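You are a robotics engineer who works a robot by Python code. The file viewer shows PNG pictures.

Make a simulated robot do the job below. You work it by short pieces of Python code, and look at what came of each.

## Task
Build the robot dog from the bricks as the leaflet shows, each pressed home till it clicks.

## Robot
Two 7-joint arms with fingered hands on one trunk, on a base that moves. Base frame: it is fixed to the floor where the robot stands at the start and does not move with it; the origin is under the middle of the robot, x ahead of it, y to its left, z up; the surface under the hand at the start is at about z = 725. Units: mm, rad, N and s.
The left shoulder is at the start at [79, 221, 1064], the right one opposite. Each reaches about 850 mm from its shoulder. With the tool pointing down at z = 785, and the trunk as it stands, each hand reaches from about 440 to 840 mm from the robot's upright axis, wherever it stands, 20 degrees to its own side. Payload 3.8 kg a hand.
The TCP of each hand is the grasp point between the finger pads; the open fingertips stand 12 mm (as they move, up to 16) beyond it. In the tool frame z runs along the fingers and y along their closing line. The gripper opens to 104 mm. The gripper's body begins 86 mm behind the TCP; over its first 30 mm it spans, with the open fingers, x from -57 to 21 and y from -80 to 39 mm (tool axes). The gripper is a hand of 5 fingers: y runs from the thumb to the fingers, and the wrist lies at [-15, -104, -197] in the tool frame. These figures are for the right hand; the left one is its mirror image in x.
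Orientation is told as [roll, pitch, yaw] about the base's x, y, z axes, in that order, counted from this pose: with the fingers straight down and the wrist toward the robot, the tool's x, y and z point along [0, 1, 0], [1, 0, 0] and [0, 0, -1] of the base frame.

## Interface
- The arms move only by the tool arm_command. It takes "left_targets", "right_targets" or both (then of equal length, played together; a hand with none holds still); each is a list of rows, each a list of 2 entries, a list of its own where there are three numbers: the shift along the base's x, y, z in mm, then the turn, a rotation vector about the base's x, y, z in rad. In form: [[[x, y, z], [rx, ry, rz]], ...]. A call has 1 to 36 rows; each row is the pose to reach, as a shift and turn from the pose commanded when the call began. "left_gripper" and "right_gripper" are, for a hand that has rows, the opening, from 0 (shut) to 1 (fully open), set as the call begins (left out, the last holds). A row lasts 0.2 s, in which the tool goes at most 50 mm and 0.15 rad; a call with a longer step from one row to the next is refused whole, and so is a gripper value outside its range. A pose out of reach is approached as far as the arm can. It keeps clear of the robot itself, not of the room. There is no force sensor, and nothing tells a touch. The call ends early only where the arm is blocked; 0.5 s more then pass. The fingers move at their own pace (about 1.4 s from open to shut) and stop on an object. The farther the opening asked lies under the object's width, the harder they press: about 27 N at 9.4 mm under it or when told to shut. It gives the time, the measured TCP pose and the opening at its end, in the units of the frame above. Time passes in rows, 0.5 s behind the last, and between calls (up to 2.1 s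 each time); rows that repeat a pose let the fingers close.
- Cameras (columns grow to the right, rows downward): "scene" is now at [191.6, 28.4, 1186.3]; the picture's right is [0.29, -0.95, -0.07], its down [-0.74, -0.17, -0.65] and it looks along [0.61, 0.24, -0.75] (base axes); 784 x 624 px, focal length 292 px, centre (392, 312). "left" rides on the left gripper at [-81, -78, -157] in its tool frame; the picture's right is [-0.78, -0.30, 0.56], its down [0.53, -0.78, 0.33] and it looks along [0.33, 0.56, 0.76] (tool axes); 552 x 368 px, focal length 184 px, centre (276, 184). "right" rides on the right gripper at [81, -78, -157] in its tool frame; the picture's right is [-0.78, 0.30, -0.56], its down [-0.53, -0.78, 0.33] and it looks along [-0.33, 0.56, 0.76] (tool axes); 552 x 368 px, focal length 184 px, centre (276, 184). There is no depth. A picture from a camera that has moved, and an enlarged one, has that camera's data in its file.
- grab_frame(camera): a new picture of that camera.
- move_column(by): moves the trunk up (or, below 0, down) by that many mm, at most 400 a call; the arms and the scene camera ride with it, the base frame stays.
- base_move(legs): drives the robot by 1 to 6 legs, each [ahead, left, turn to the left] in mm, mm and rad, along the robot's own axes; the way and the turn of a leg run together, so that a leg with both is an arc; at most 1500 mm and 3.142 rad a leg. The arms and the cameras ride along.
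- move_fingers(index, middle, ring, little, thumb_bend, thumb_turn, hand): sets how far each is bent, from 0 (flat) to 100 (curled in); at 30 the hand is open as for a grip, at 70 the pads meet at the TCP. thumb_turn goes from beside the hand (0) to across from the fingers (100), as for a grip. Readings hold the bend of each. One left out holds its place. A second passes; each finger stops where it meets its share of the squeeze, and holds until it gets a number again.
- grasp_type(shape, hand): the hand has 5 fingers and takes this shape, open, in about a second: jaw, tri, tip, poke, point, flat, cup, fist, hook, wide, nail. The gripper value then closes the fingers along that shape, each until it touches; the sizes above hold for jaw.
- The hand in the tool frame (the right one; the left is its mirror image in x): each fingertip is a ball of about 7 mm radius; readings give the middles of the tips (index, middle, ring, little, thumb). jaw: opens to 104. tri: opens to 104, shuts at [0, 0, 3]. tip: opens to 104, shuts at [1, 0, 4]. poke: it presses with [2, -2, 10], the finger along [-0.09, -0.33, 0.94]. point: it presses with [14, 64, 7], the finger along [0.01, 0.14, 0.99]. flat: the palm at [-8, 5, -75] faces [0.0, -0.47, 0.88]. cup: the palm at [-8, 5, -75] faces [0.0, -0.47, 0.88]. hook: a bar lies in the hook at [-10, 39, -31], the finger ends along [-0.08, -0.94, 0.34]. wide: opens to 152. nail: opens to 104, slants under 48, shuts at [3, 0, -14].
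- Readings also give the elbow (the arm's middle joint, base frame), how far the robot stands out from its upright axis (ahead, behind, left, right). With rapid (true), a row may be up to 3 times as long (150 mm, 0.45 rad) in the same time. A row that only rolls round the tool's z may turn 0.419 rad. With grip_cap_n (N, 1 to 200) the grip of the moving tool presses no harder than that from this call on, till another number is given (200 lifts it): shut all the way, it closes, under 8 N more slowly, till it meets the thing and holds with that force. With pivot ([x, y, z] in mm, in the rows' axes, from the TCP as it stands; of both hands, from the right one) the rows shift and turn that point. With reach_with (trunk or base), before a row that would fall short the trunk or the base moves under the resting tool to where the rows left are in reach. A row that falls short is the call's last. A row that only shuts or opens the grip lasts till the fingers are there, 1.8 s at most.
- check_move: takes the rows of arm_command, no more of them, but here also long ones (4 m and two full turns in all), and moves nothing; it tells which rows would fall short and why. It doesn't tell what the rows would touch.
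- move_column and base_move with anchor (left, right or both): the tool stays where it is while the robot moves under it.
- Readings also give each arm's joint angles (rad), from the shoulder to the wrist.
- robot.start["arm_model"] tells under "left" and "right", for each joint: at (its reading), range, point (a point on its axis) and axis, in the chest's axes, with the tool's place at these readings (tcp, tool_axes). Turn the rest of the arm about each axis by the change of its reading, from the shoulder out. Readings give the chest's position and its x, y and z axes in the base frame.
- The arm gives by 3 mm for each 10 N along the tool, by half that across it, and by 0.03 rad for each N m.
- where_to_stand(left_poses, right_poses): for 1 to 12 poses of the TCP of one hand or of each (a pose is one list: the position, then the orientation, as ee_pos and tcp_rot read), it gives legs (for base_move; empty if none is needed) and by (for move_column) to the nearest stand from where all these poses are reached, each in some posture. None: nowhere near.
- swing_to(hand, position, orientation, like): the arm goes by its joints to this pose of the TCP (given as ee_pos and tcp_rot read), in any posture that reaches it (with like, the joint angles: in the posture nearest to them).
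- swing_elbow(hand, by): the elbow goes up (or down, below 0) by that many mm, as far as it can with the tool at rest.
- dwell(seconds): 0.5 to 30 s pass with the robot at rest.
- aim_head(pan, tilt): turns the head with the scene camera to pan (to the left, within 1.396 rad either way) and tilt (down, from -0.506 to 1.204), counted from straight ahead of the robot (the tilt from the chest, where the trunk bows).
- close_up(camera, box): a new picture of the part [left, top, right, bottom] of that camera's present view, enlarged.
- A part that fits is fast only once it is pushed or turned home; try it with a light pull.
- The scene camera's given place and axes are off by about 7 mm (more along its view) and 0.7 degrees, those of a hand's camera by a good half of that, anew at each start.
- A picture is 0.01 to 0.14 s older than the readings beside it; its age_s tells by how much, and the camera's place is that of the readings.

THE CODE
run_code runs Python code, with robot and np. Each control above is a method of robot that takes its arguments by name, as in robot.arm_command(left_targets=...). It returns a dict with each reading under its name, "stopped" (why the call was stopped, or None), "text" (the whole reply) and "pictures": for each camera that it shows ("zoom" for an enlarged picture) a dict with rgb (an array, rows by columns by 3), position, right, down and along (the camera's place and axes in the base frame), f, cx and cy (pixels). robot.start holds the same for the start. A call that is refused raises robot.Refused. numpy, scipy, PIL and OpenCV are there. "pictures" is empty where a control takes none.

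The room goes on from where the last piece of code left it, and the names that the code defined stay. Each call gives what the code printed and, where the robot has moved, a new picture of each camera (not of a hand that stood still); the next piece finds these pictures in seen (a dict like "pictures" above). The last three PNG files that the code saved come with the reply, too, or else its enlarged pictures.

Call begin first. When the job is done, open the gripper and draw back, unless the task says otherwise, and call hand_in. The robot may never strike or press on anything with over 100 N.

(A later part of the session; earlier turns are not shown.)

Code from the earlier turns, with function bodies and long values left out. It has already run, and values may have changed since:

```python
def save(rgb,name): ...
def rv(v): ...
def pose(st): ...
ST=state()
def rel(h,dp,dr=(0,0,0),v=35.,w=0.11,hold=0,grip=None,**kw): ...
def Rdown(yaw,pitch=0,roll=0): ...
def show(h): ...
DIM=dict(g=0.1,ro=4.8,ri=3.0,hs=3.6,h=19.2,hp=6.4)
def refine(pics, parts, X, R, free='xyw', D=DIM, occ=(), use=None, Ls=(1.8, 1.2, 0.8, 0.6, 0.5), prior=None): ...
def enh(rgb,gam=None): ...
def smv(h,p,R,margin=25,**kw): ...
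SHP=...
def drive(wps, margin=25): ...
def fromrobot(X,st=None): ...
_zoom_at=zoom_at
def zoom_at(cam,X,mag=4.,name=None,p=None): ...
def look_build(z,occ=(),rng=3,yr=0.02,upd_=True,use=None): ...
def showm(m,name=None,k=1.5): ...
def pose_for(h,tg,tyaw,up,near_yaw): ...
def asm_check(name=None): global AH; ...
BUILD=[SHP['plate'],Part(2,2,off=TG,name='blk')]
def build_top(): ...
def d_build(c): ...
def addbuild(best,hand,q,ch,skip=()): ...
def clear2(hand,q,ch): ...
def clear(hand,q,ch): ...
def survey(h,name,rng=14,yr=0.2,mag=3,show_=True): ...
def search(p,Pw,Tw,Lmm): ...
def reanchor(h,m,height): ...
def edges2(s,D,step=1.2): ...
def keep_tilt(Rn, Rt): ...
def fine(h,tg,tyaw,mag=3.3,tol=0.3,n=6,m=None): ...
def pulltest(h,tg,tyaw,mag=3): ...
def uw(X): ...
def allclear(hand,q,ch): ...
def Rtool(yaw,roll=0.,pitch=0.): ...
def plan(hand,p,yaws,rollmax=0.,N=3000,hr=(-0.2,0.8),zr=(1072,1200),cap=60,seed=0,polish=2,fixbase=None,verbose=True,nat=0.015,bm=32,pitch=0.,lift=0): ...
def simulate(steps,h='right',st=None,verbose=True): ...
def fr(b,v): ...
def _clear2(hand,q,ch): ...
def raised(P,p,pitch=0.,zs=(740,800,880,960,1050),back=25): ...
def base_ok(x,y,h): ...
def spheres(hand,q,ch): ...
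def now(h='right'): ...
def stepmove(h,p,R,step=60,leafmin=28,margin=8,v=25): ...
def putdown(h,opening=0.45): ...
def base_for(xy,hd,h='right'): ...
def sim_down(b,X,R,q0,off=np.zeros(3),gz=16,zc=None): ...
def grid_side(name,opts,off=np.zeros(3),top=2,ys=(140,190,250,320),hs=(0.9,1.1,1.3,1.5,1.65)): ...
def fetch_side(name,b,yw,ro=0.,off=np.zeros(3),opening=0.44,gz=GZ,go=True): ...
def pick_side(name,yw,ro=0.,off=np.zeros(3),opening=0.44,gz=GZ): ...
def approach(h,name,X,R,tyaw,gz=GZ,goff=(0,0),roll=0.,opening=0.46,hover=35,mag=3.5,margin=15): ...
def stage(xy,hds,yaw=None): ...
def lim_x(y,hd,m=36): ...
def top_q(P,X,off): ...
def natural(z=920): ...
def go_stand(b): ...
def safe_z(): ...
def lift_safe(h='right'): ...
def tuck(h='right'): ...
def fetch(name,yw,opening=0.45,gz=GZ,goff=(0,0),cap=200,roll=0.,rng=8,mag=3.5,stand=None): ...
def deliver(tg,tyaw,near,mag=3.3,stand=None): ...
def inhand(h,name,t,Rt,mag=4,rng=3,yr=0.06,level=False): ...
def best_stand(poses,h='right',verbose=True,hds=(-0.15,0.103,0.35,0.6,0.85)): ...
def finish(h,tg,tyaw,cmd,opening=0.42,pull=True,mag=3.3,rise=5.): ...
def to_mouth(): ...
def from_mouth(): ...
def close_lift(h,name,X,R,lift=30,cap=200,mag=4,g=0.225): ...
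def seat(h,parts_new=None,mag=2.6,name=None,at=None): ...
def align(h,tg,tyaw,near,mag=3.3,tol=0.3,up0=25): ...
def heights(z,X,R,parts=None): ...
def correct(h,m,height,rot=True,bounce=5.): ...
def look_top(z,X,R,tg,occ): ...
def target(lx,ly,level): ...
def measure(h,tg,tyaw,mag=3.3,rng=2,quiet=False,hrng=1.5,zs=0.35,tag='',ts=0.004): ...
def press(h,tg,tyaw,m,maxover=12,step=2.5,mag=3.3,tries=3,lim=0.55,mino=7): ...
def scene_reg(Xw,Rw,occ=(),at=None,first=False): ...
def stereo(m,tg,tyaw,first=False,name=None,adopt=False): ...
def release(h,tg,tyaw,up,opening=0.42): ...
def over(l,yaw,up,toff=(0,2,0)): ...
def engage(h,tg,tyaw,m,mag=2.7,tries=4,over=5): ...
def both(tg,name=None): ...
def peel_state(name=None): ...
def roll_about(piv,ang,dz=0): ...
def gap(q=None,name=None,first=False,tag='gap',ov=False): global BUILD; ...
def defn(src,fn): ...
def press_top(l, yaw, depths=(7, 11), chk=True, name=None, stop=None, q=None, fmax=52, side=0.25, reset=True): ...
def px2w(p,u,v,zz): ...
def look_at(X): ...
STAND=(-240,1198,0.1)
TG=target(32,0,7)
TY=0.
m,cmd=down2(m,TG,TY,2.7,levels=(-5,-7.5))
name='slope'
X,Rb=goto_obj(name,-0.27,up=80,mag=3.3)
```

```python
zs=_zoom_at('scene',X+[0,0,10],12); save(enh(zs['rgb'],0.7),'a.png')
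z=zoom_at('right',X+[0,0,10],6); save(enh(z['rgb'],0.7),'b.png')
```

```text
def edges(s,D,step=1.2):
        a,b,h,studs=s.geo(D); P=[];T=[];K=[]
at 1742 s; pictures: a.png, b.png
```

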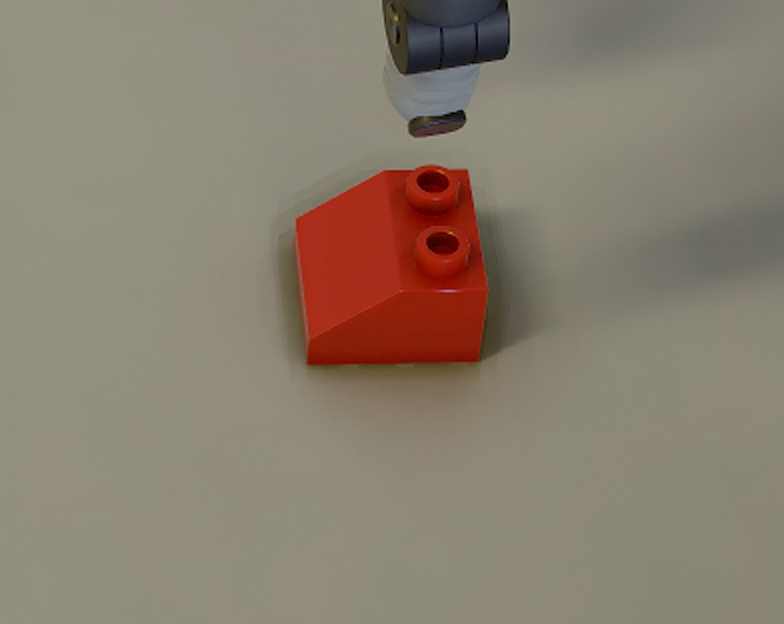

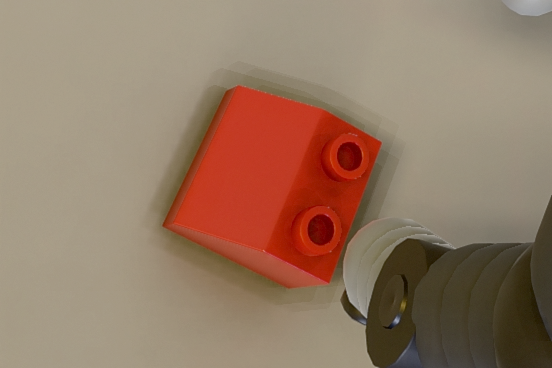

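```python
res=[]
for lip in (5.2,5.6,6.0,6.4,6.8,7.2):
    DIM['lip']=lip; X1,R1,i=refine([z],[SHP['slope']],X,Rb,'xyzw',prior=dict(z=0.5),Ls=(1.5,1,.7,.5)); res.append((i['inl'],-i['rms'],lip)); print(lip,i,X1)
DIM['lip']=max(res)[2]; print(DIM)
X,Rb=approach('right',name,X,Rb,-0.27,opening=0.45,mag=3.5,gz=14.3,goff=(-1.0,0))
close_lift('right',name,X,Rb,lift=30,mag=4,g=0.225)
```

```text
5.2 {'n': 280, 'inl': 0.77, 'rms': 0.12} [306.63 775.9  724.18]
5.6 {'n': 280, 'inl': 0.84, 'rms': 0.12} [306.63 775.83 724.09]
6.0 {'n': 282, 'inl': 0.86, 'rms': 0.11} [306.62 775.84 724.1 ]
6.4 {'n': 280, 'inl': 0.86, 'rms': 0.11} [306.6  775.94 724.23]
6.8 {'n': 280, 'inl': 0.87, 'rms': 0.11} [306.58 776.02 724.33]
7.2 {'n': 282, 'inl': 0.87, 'rms': 0.12} [306.58 776.   724.28]
{'g': 0.28, 'ro': 4.63, 'ri': 2.82, 'hs': 4.3, 'h': 19.2, 'hp': 6.4, 'lip': 6.8}
 approach [307.76 777.57 723.35] 1.295 {'n': 280, 'inl': 0.81, 'rms': 0.13} [ 0.1   1.14 -0.96] [ 0.01 -0.    0.  ]
 in hand [ 0.67 -0.7  15.01] tilt/yaw world [  -0.   -0. 1318.] {'n': 245, 'inl': 0.8, 'rms': 0.14} w 27.2
 in hand [ 0.68 -0.51 15.01] tilt/yaw world [   0.   -3. 1298.] {'n': 246, 'inl': 0.76, 'rms': 0.11} w 27.4
[9.1, 19.5, 4.0] [-9.0, 20.5, 3.9] [-0.4, -21.9, 2.5]
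at 1749 s; pictures: scene, right, a.png
```

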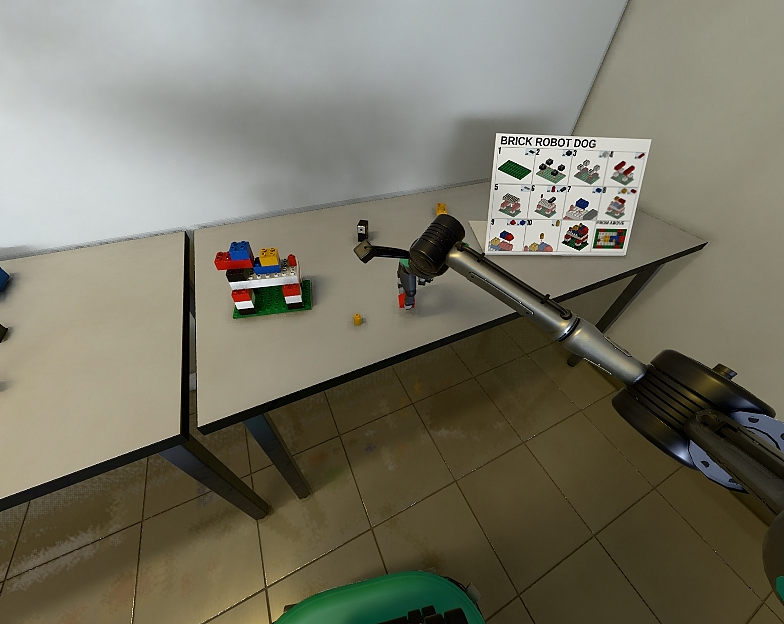

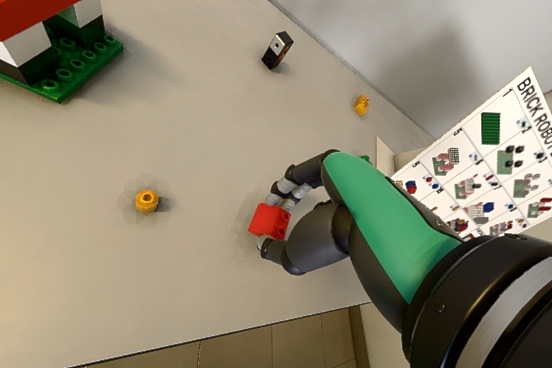

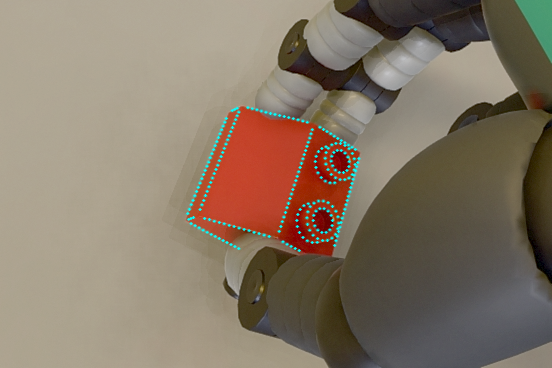

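```python
DIM['lip']=6.5
TG=target(64,0,7); TY=0.; ZOFF=0; TS=0.003
m=bring(TG,TY,-0.14,mag=2.7,up=34,off=(2.8,0))
corr2(m,7,(1.0,0),bounce=4); m=measure2(TG,TY,2.7)
m=fine3(m,TG,TY,mag=2.7,n=6,off=np.array([0.1,0])); show('right')
```

```text
base [-238.9 1196.6    0.1] {'rbuild': (52, 'fing'), 'base': (62, ''), 'rtable': (172, 'fing'), 'laisle': (366, 'flange')}
mv err [ 1.62  1.75 -3.  ] [0.01 0.   0.  ] []
build [ 431.94 1045.64  725.09] 1.452 {'n': 3471, 'inl': 0.37, 'rms': 0.15}
 m2 [ 4.14 -1.44 35.31] mrad [ 0. -8. 11.] inl 0.58 0.51 0.7 hand [ 0.7 -0.4 14.7]
 m2 [ 2.93  0.49 11.56] mrad [ 0. -5.  1.] inl 0.61 0.56 0.71 hand [ 0.7 -0.6 15.1]
 m2 [ 0.69 -0.08  6.58] mrad [ 0. -7.  9.] inl 0.55 0.53 0.7 hand [ 0.1 -0.2 15.3]
 m2 [0.19 0.22 6.37] mrad [-2. -6.  8.] inl 0.56 0.58 0.7 hand [ 0.2 -0.3 14.8]
right [440.6, 1107.2, 868.6] [0.007, -0.002, -0.124] w 27.2 q [1.293, 0.497, -0.833, 1.525, 0.539, -1.564, 0.867] elb [112.2, 891.0, 951.3]
at 1764 s; pictures: scene, right, left, a.png, b.png
```

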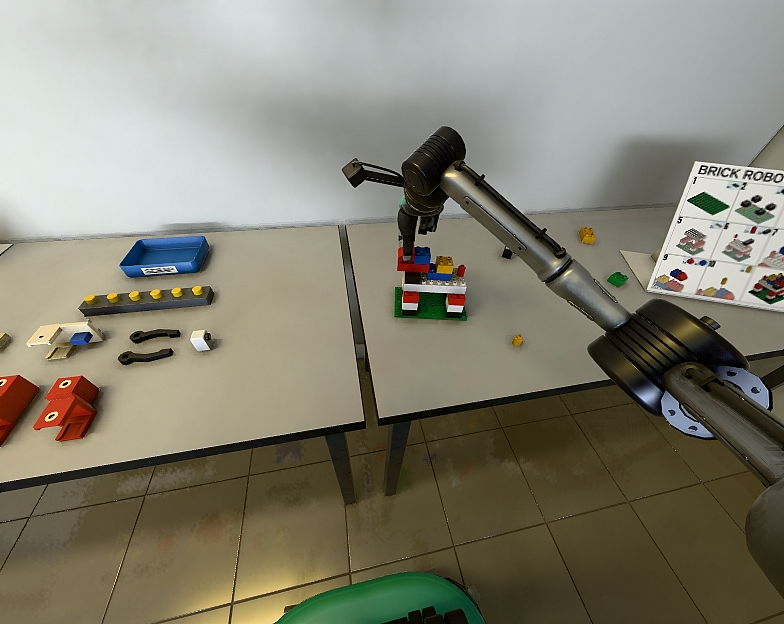

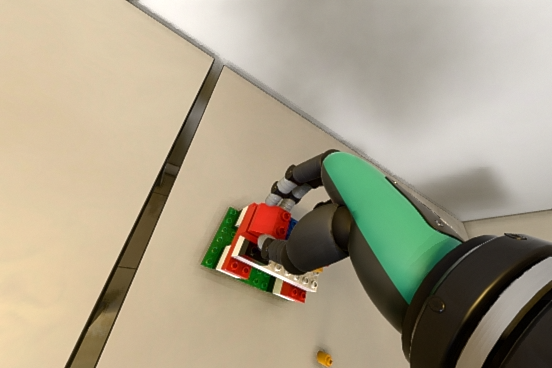

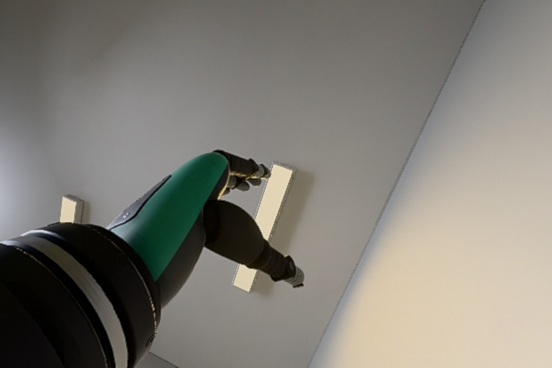

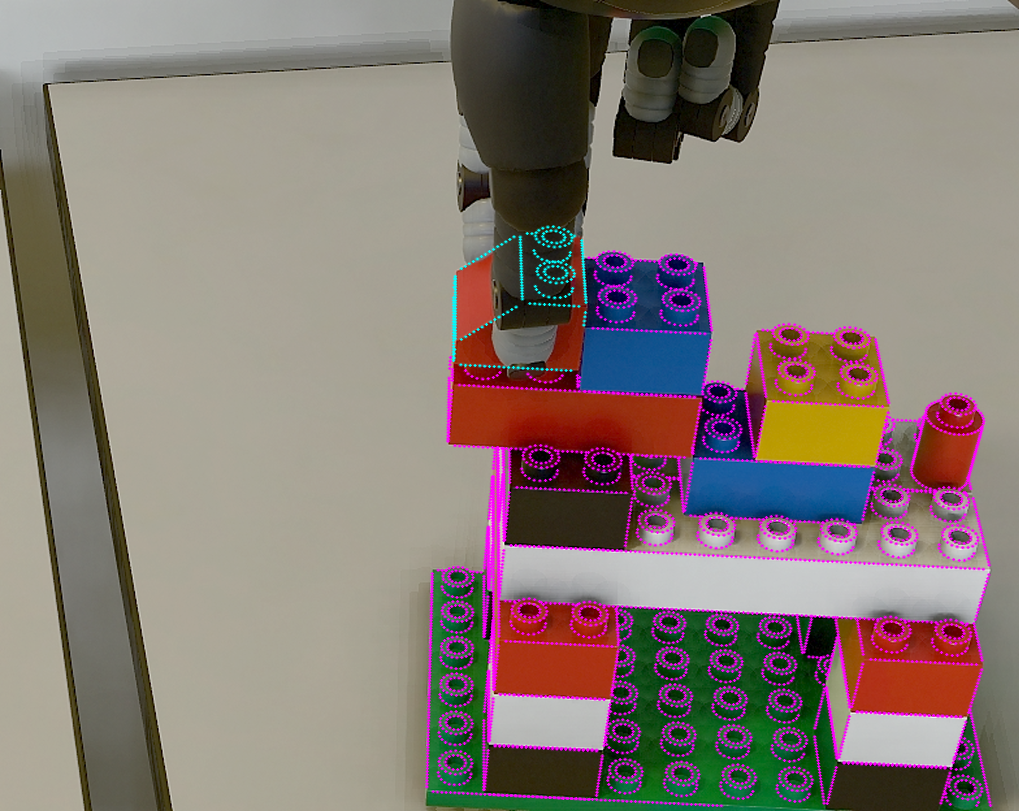

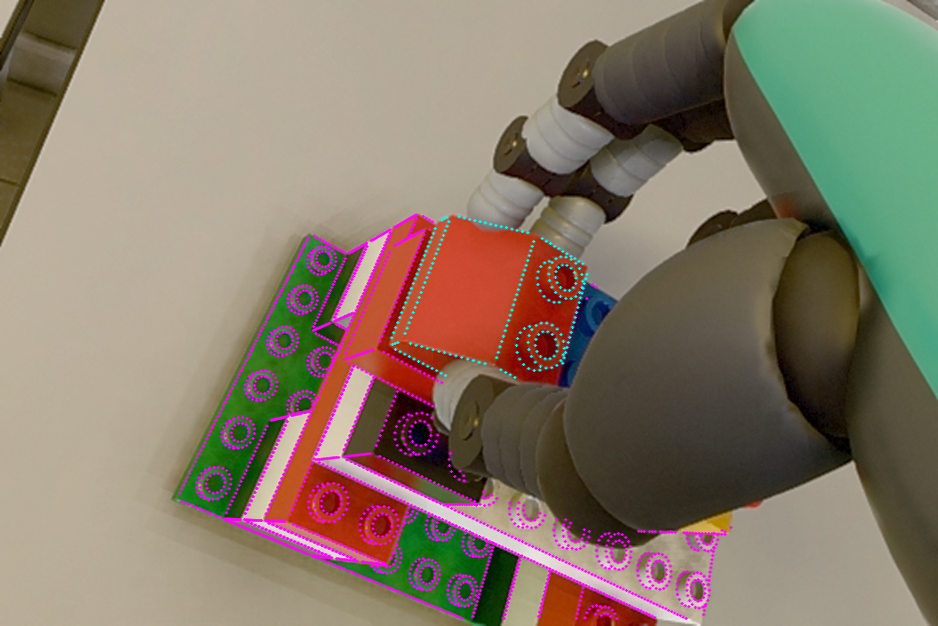

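```python
m,cmd=down2(m,TG,TY,2.7,levels=(1.5,-2))
assert m['e'][2]<3.5 and np.linalg.norm(m['e'][:2])<0.7
for lv in (-4.5,-6.5,-8):
    m['e'][2]=cmd; m,cmd=down2(m,TG,TY,2.7,levels=(lv,),name='a.png')
    if m['e'][2]<0.5: break
```

```text
cmd 1.5 m2 [-0.11  0.03  3.42] mrad [-2. -7.  3.] inl 0.57 0.58 0.7 hand [ 0.2 -0.3 14.6]
cmd -2 m2 [-0.15 -0.07  2.85] mrad [-3. -8.  4.] inl 0.56 0.56 0.71 hand [ 0.  -0.3 14.3]
cmd -4.5 m2 [-0.11 -0.    3.03] mrad [-6. -8.  2.] inl 0.58 0.59 0.7 hand [ 0.3 -0.4 13.5]
cmd -6.5 m2 [-0.13 -0.11  0.31] mrad [-4. -9.  4.] inl 0.56 0.57 0.71 hand [ 0.4 -0.3 13.6]
at 1767 s; pictures: scene, right, a.png
```

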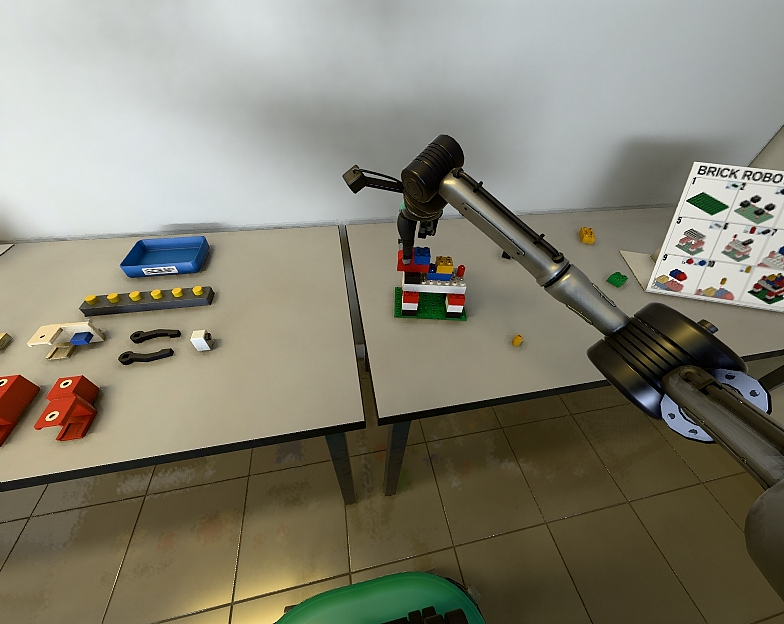

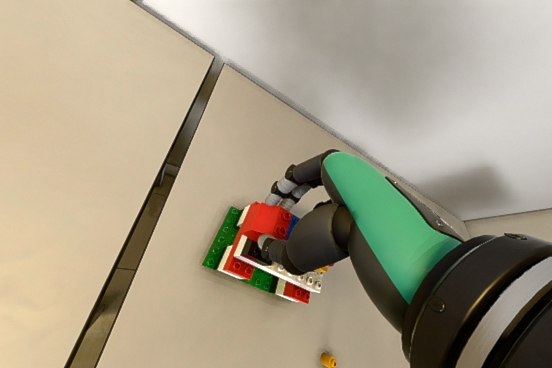

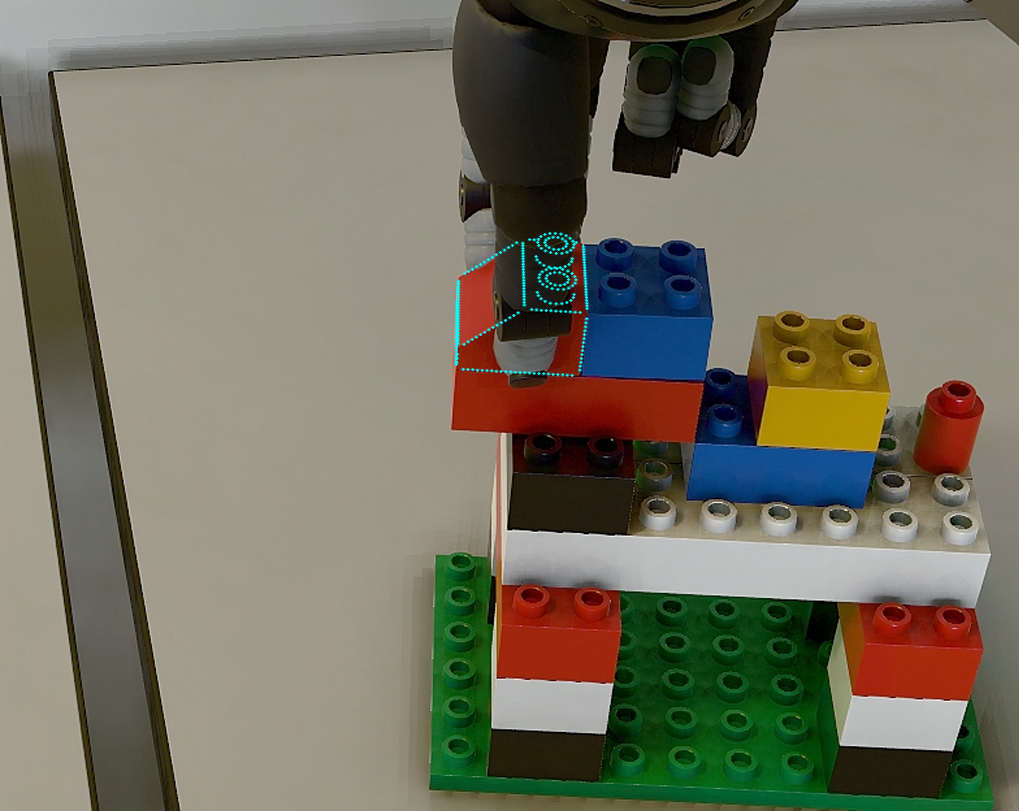

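```python
m['e'][2]=cmd; m,cmd=down2(m,TG,TY,2.7,levels=(-8.5,))
release('right',TG,TY,-cmd-1.5,opening=0.42); rel('right',[0,0,15],v=15,hold=1); gap2(name='a.png'); gap(); gap2(BUILD[-2]); gap2(BUILD[-3])
```

```text
cmd -8.5 m2 [-0.1  -0.18  0.19] mrad [ -6. -10.   5.] inl 0.58 0.57 0.7 hand [ 0.2 -0.4 13.4]
gap2 slope [0.2, -0.1, 0.0, 0.1] xy [0. 0.] inl 0.79 0.53 0.7
gap slope ends +x -x +y -y [0.2, -0.0, -0.0, 0.1] inl 0.67 build 0.7
gap2 blue22 [-0.1, 0.1, 0.1, -0.1] xy [0. 0.] inl 0.8 0.52 0.7
gap2 red24 [0.3, -0.0, 0.1, 0.2] xy [0. 0.] inl 0.63 0.55 0.71
at 1772 s; pictures: scene, right, a.png
```

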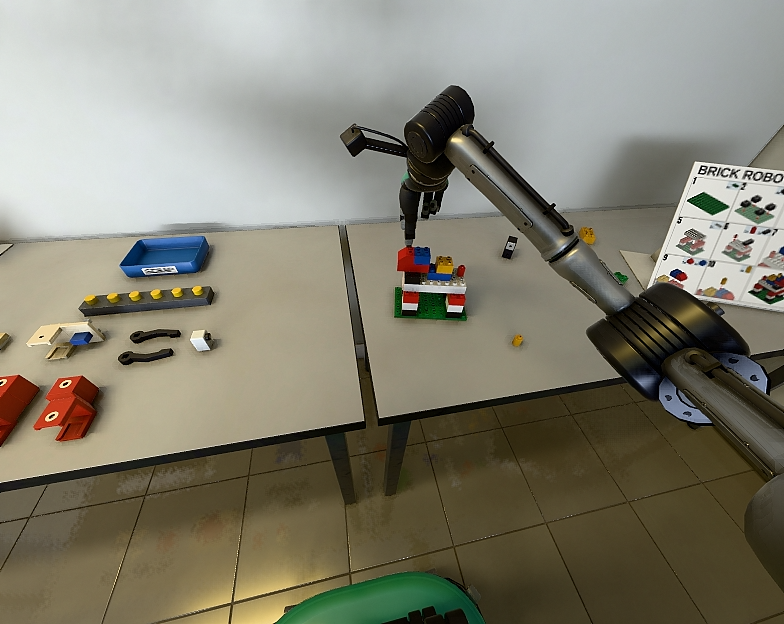

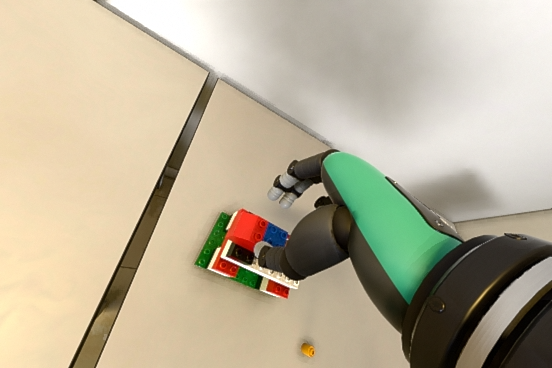

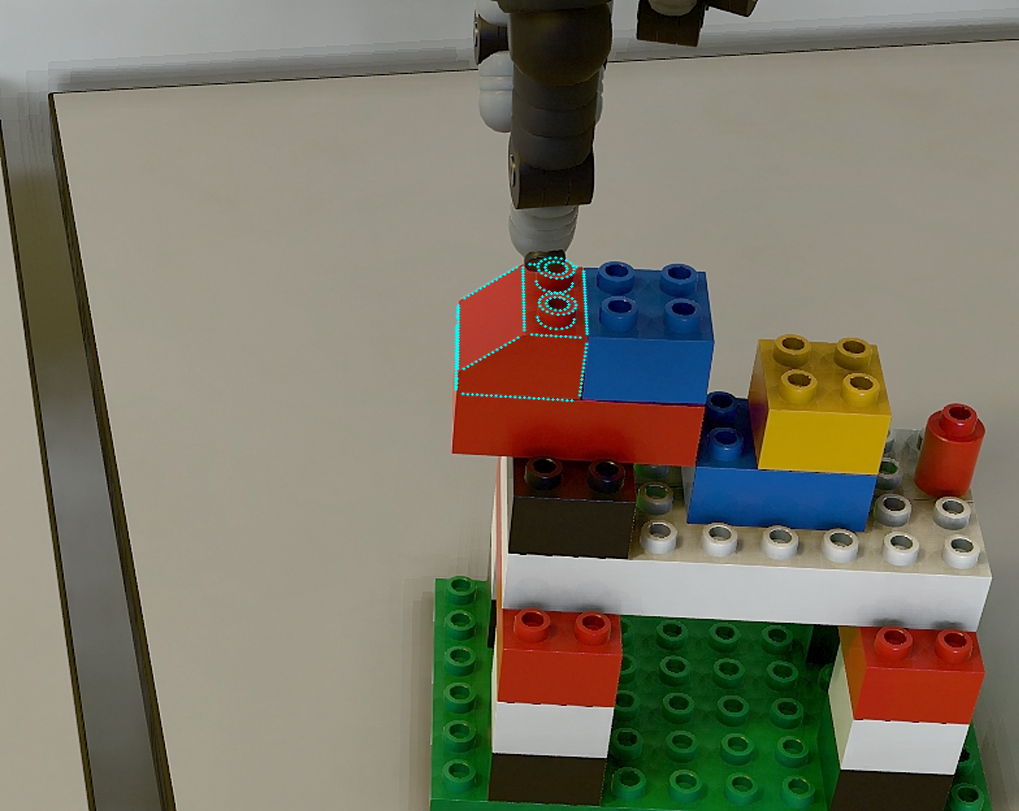

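```python
lift_safe(); rel('right',[0,0,0],grip=0.07); zt=TG[2]+19.2+4.4
drive([(-235,1110,0.25)]); smv('right',over([56,0,zt],1.44,30,(0,9.3,0))[0],Rdown(1.44)); gap2(first=True)
hh=press_top([56,0,zt],1.44,depths=(6,9),side=0.22)
hh=press_top([40,0,zt],1.44,depths=(9,),side=0.2,q=BUILD[-2])
rel('right',[0,0,35],v=15,hold=1,grip=0.28); gap2(name='a.png'); gap2(BUILD[-2]); gap2(BUILD[-3])
```

```text
mv err [ 3.  -0.7  0.1] [-0. -0. -0.] []
base [-237.8  1115.7     0.25] {'rbuild': (57, 'fing'), 'base': (75, ''), 'rtable': (155, 'elbow'), 'laisle': (308, 'elbow')}
gap2 slope [-0.0, -0.1, -0.1, -0.1] xy [ 0. -0.] inl 0.76 0.6 0.72
 press [56  0] over 6 ~29 N tool y -0.5 tips [11.4, 4.0] [10.7, 3.7] gap slope ends +x -x +y -y [0.3, 0.2, 0.2, 0.3] inl 0.59 build 0.7
 press [56  0] over 9 ~40 N tool y -0.5 tips [10.2, 3.9] [10.7, 3.7] gap slope ends +x -x +y -y [0.3, 0.2, 0.2, 0.3] inl 0.57 build 0.7
   slid [ 1.  -0.9  0.9] 0.53
 press [40  0] over 9 ~38 N tool y 2.0 tips [9.9, 4.3] [11.0, 4.1] gap blue22 ends +x -x +y -y [0.1, -0.1, 0.0, -0.0] inl 0.51 build 0.73
   slid [ 1.   0.8 -2. ] 0.54
gap2 slope [0.5, 0.5, 0.4, 0.6] xy [-0.  0.] inl 0.79 0.6 0.73
gap2 blue22 [0.1, -0.0, -0.1, 0.1] xy [-0.  0.] inl 0.84 0.57 0.73
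gap2 red24 [0.7, 0.4, 0.5, 0.7] xy [-0. -0.] inl 0.8 0.58 0.71
at 1797 s; pictures: scene, right, left, a.png
```

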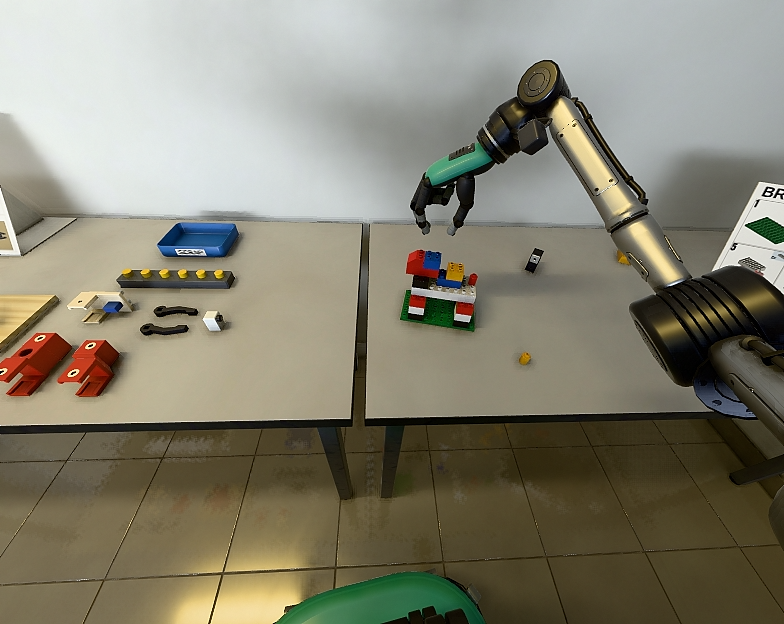

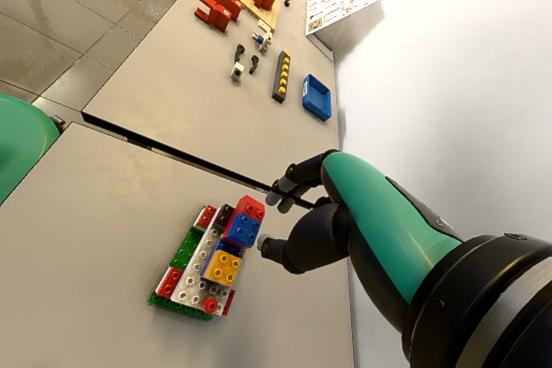

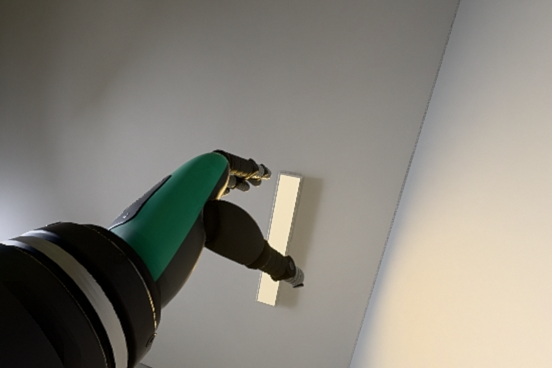

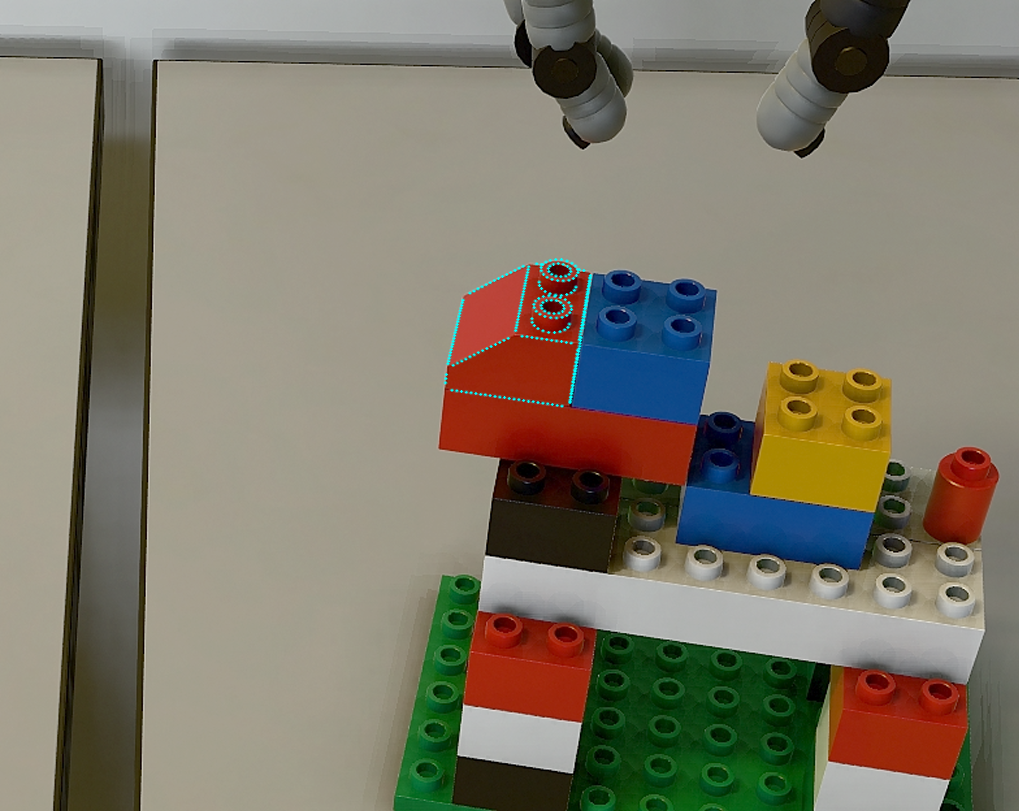

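```python
name='yr'
X,Rb=goto_obj(name,0.9,up=70,mag=4)
X,Rb=approach('right',name,X,Rb,0.9,gz=16.0,opening=0.28,mag=4.5)
close_lift('right',name,X,Rb,lift=25,cap=10,mag=5,g=0.0)
```

```text
stand [-221.68  734.69    0.1 ] cost 0.06 [ 1.12  0.25 -1.11  1.57  0.69 -1.16  0.32]
base [-217.6  736.5    0.1] {'rbuild': (58, 'fing'), 'base': (77, ''), 'rtable': (161, 'elbow'), 'rleaf': (206, 'palm')}
survey [306.3  885.04 724.  ] 0.497 {'n': 164, 'inl': 0.78, 'rms': 0.12}
right [309.2, 883.1, 792.2] [0.003, 0.004, 0.897] w 27.5 q [1.19, 0.253, -1.061, 1.637, 0.754, -1.271, 0.333] elb [129.6, 500.3, 908.3]
 approach [306.54 886.   724.15] 0.497 {'n': 165, 'inl': 0.85, 'rms': 0.1} [-1.02  0.33 -1.2 ] [-0.01 -0.01 -0.  ]
 in hand [ 0.42  2.33 17.31] tilt/yaw world [  1.  -0. 497.] {'n': 152, 'inl': 0.62, 'rms': 0.13} w 6.1
 in hand [ 0.34  2.32 17.31] tilt/yaw world [  0.  -0. 496.] {'n': 140, 'inl': 0.65, 'rms': 0.13} w 6.1
[8.3, 11.8, 4.2] [-9.3, 12.0, 3.8] [0.4, -11.4, 3.2]
at 1815 s; pictures: scene, right, left, b.png, a.png
```

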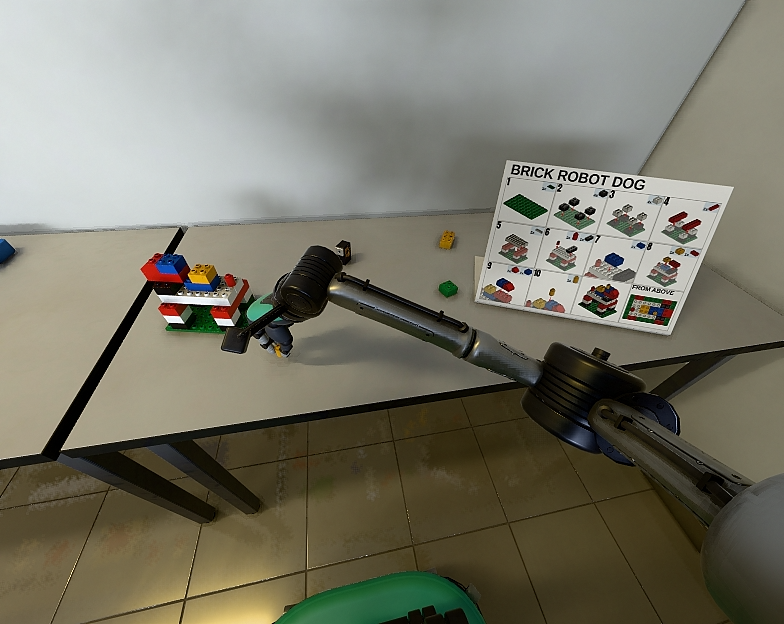

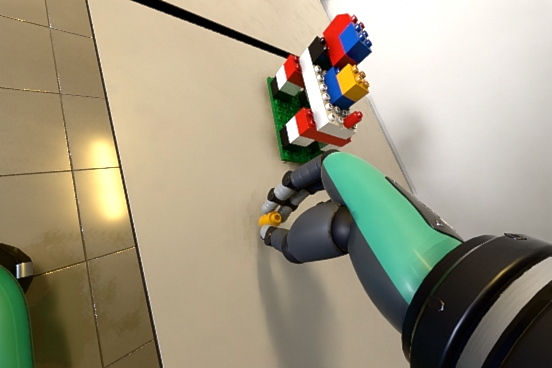

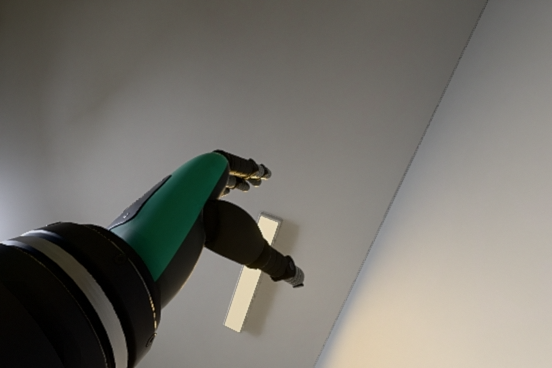

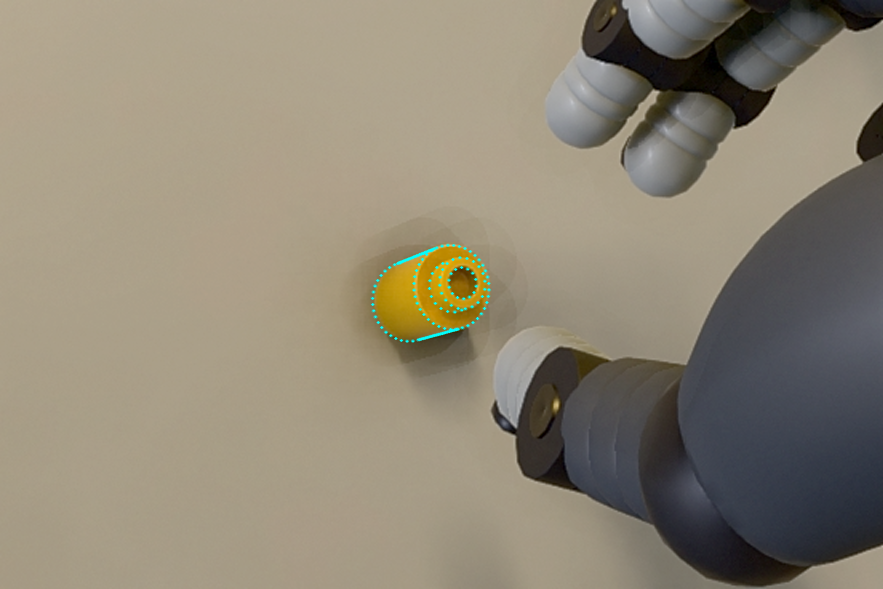

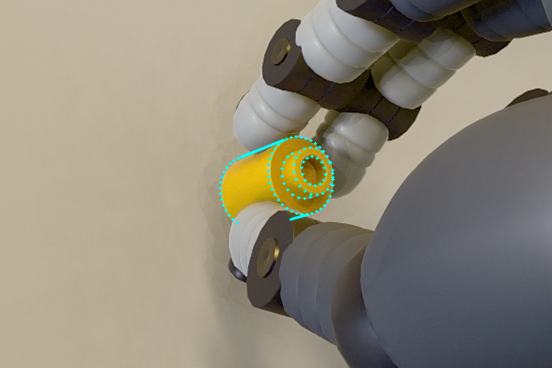

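```python
TG=target(24,-8,8); TY=0.; ZOFF=0; TS=0.003
m=bring(TG,TY,1.44,mag=3.0,stand=(-235,1110,0.25),up=25); m=fine3(m,TG,TY,mag=3.0,n=6); show('right')
```

```text
base [-237.9  1112.1     0.25] {'rbuild': (44, 'fing'), 'base': (75, ''), 'rtable': (158, 'elbow'), 'rleaf': (204, 'palm')}
build [ 431.62 1045.82  723.61] 1.456 {'n': 4498, 'inl': 0.48, 'rms': 0.15}
 m2 [-0.55 -0.56 24.9 ] mrad [ 3. -2.  0.] inl 0.62 0.61 0.71 hand [ 0.2  1.9 16.6]
 m2 [ 0.13  0.03 12.39] mrad [ 2. -0.  0.] inl 0.59 0.61 0.73 hand [ 0.1  1.8 16.8]
 m2 [-0.17  0.07  5.78] mrad [ 0. -2.  0.] inl 0.56 0.62 0.72 hand [ 0.1  1.9 16.8]
right [442.9, 1066.4, 888.5] [-0.003, -0.003, 1.444] w 6.3 q [1.36, 0.574, -0.613, 1.148, 1.398, -1.564, -0.852] elb [160.0, 834.3, 974.7]
at 1829 s; pictures: scene, right, left, a.png, b.png
```

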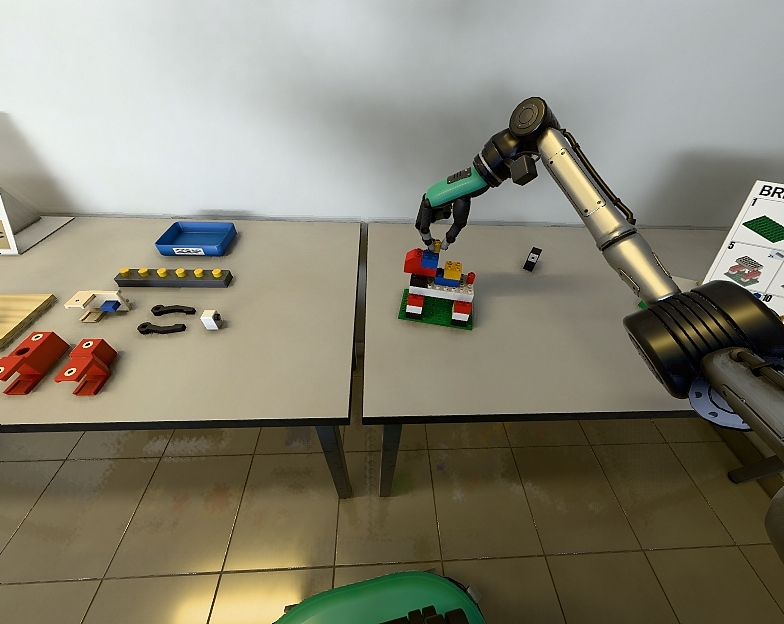

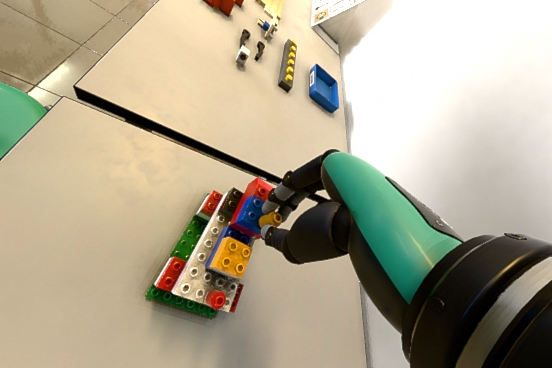

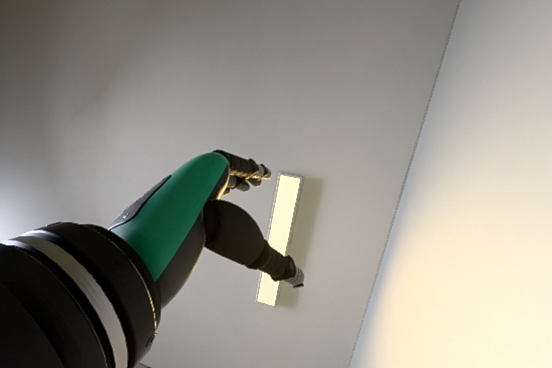

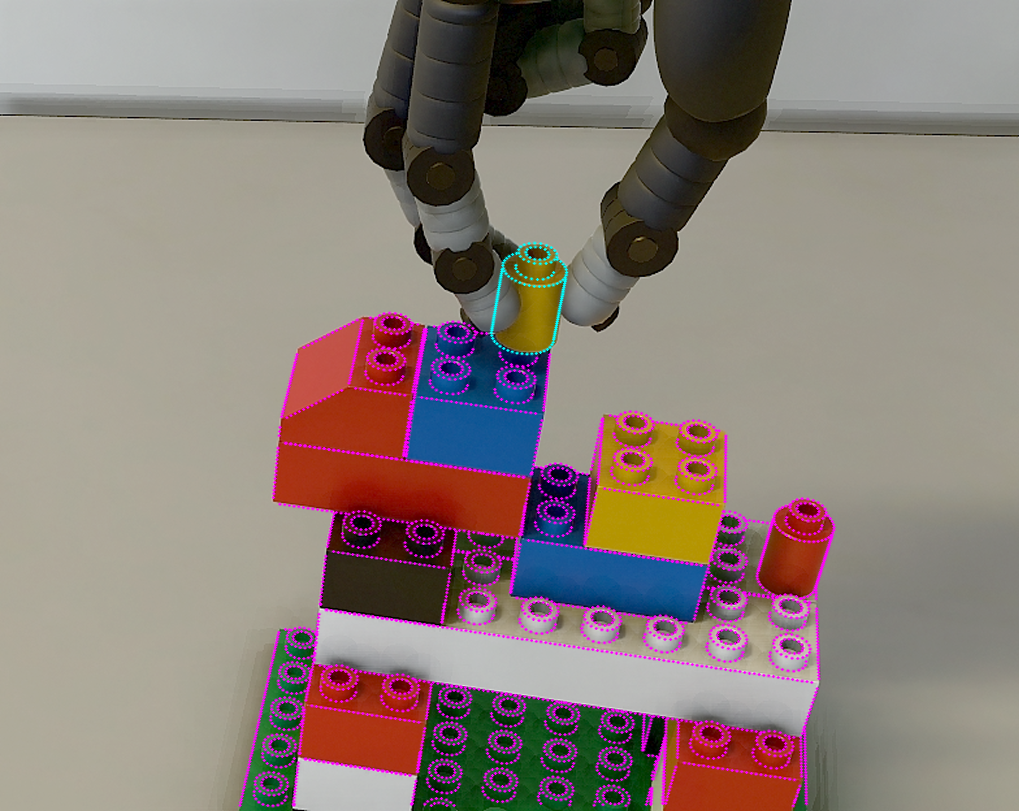

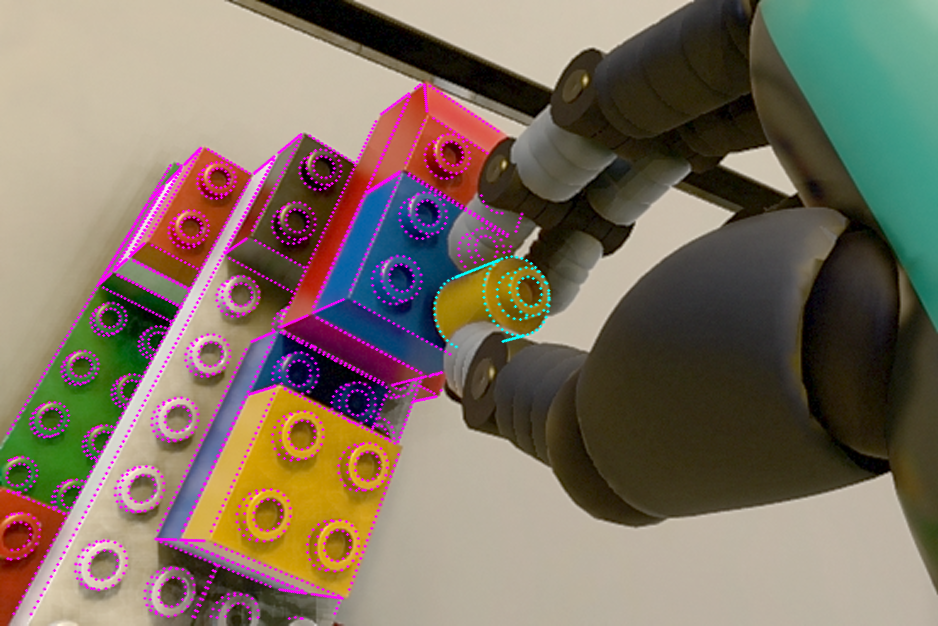

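```python
m,cmd=down2(m,TG,TY,3.0,levels=(2.5,),name='a.png')
if m['e'][2]<3.7:
    m['e'][2]=cmd; m,cmd=down2(m,TG,TY,3.0,levels=(-0.5,-3.5),name='a.png')
```

```text
cmd 2.5 m2 [-0.62 -0.27  4.29] mrad [ 0. -1.  0.] inl 0.6 0.61 0.73 hand [ 0.2  1.5 16.3]
at 1831 s; pictures: scene, a.png
```

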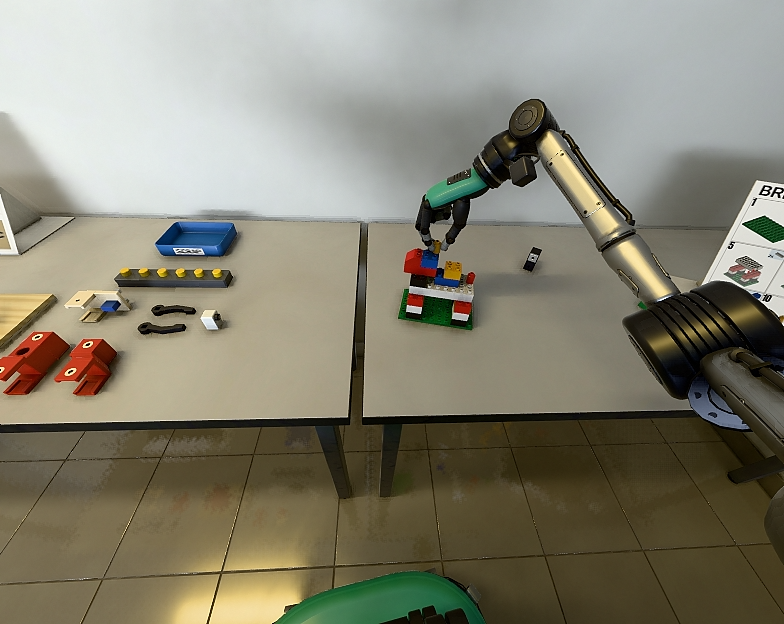

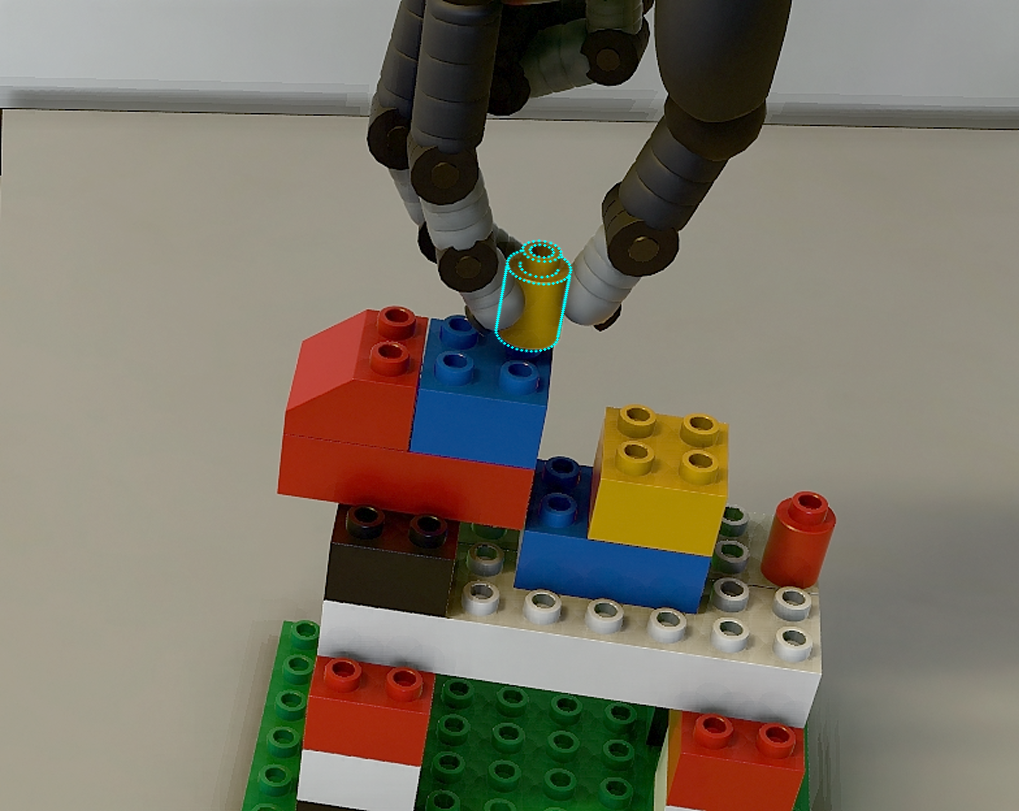

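```python
for k in range(4):
    if m['e'][2]<3.7: break
    d=-m['e'].copy(); d[2]=0; d*=1.1
    if k==0: d[2]=0.5; cmd+=0.5
    rel('right',m['R']@d,hold=2); m=measure2(TG,TY,3.0,name='a.png')
if m['e'][2]<3.7:
    m['e'][2]=cmd; m,cmd=down2(m,TG,TY,3.0,levels=(-0.5,-3.5),name='a.png')
```

```text
m2 [-0.42 -0.25  4.35] mrad [ 1. -1.  0.] inl 0.59 0.61 0.72 hand [-0.   1.7 16.3]
 m2 [0.72 0.   2.98] mrad [-1. -1.  0.] inl 0.58 0.6 0.72 hand [ 0.3  1.9 16.8]
cmd -0.5 m2 [ 1.02 -0.19  1.75] mrad [-2. -3.  0.] inl 0.56 0.61 0.73 hand [-0.4  2.1 16.4]
cmd -3.5 m2 [0.78 0.13 0.12] mrad [-1.  1.  0.] inl 0.64 0.61 0.73 hand [-0.1  1.8 16.2]
at 1834 s; pictures: scene, right, a.png
```

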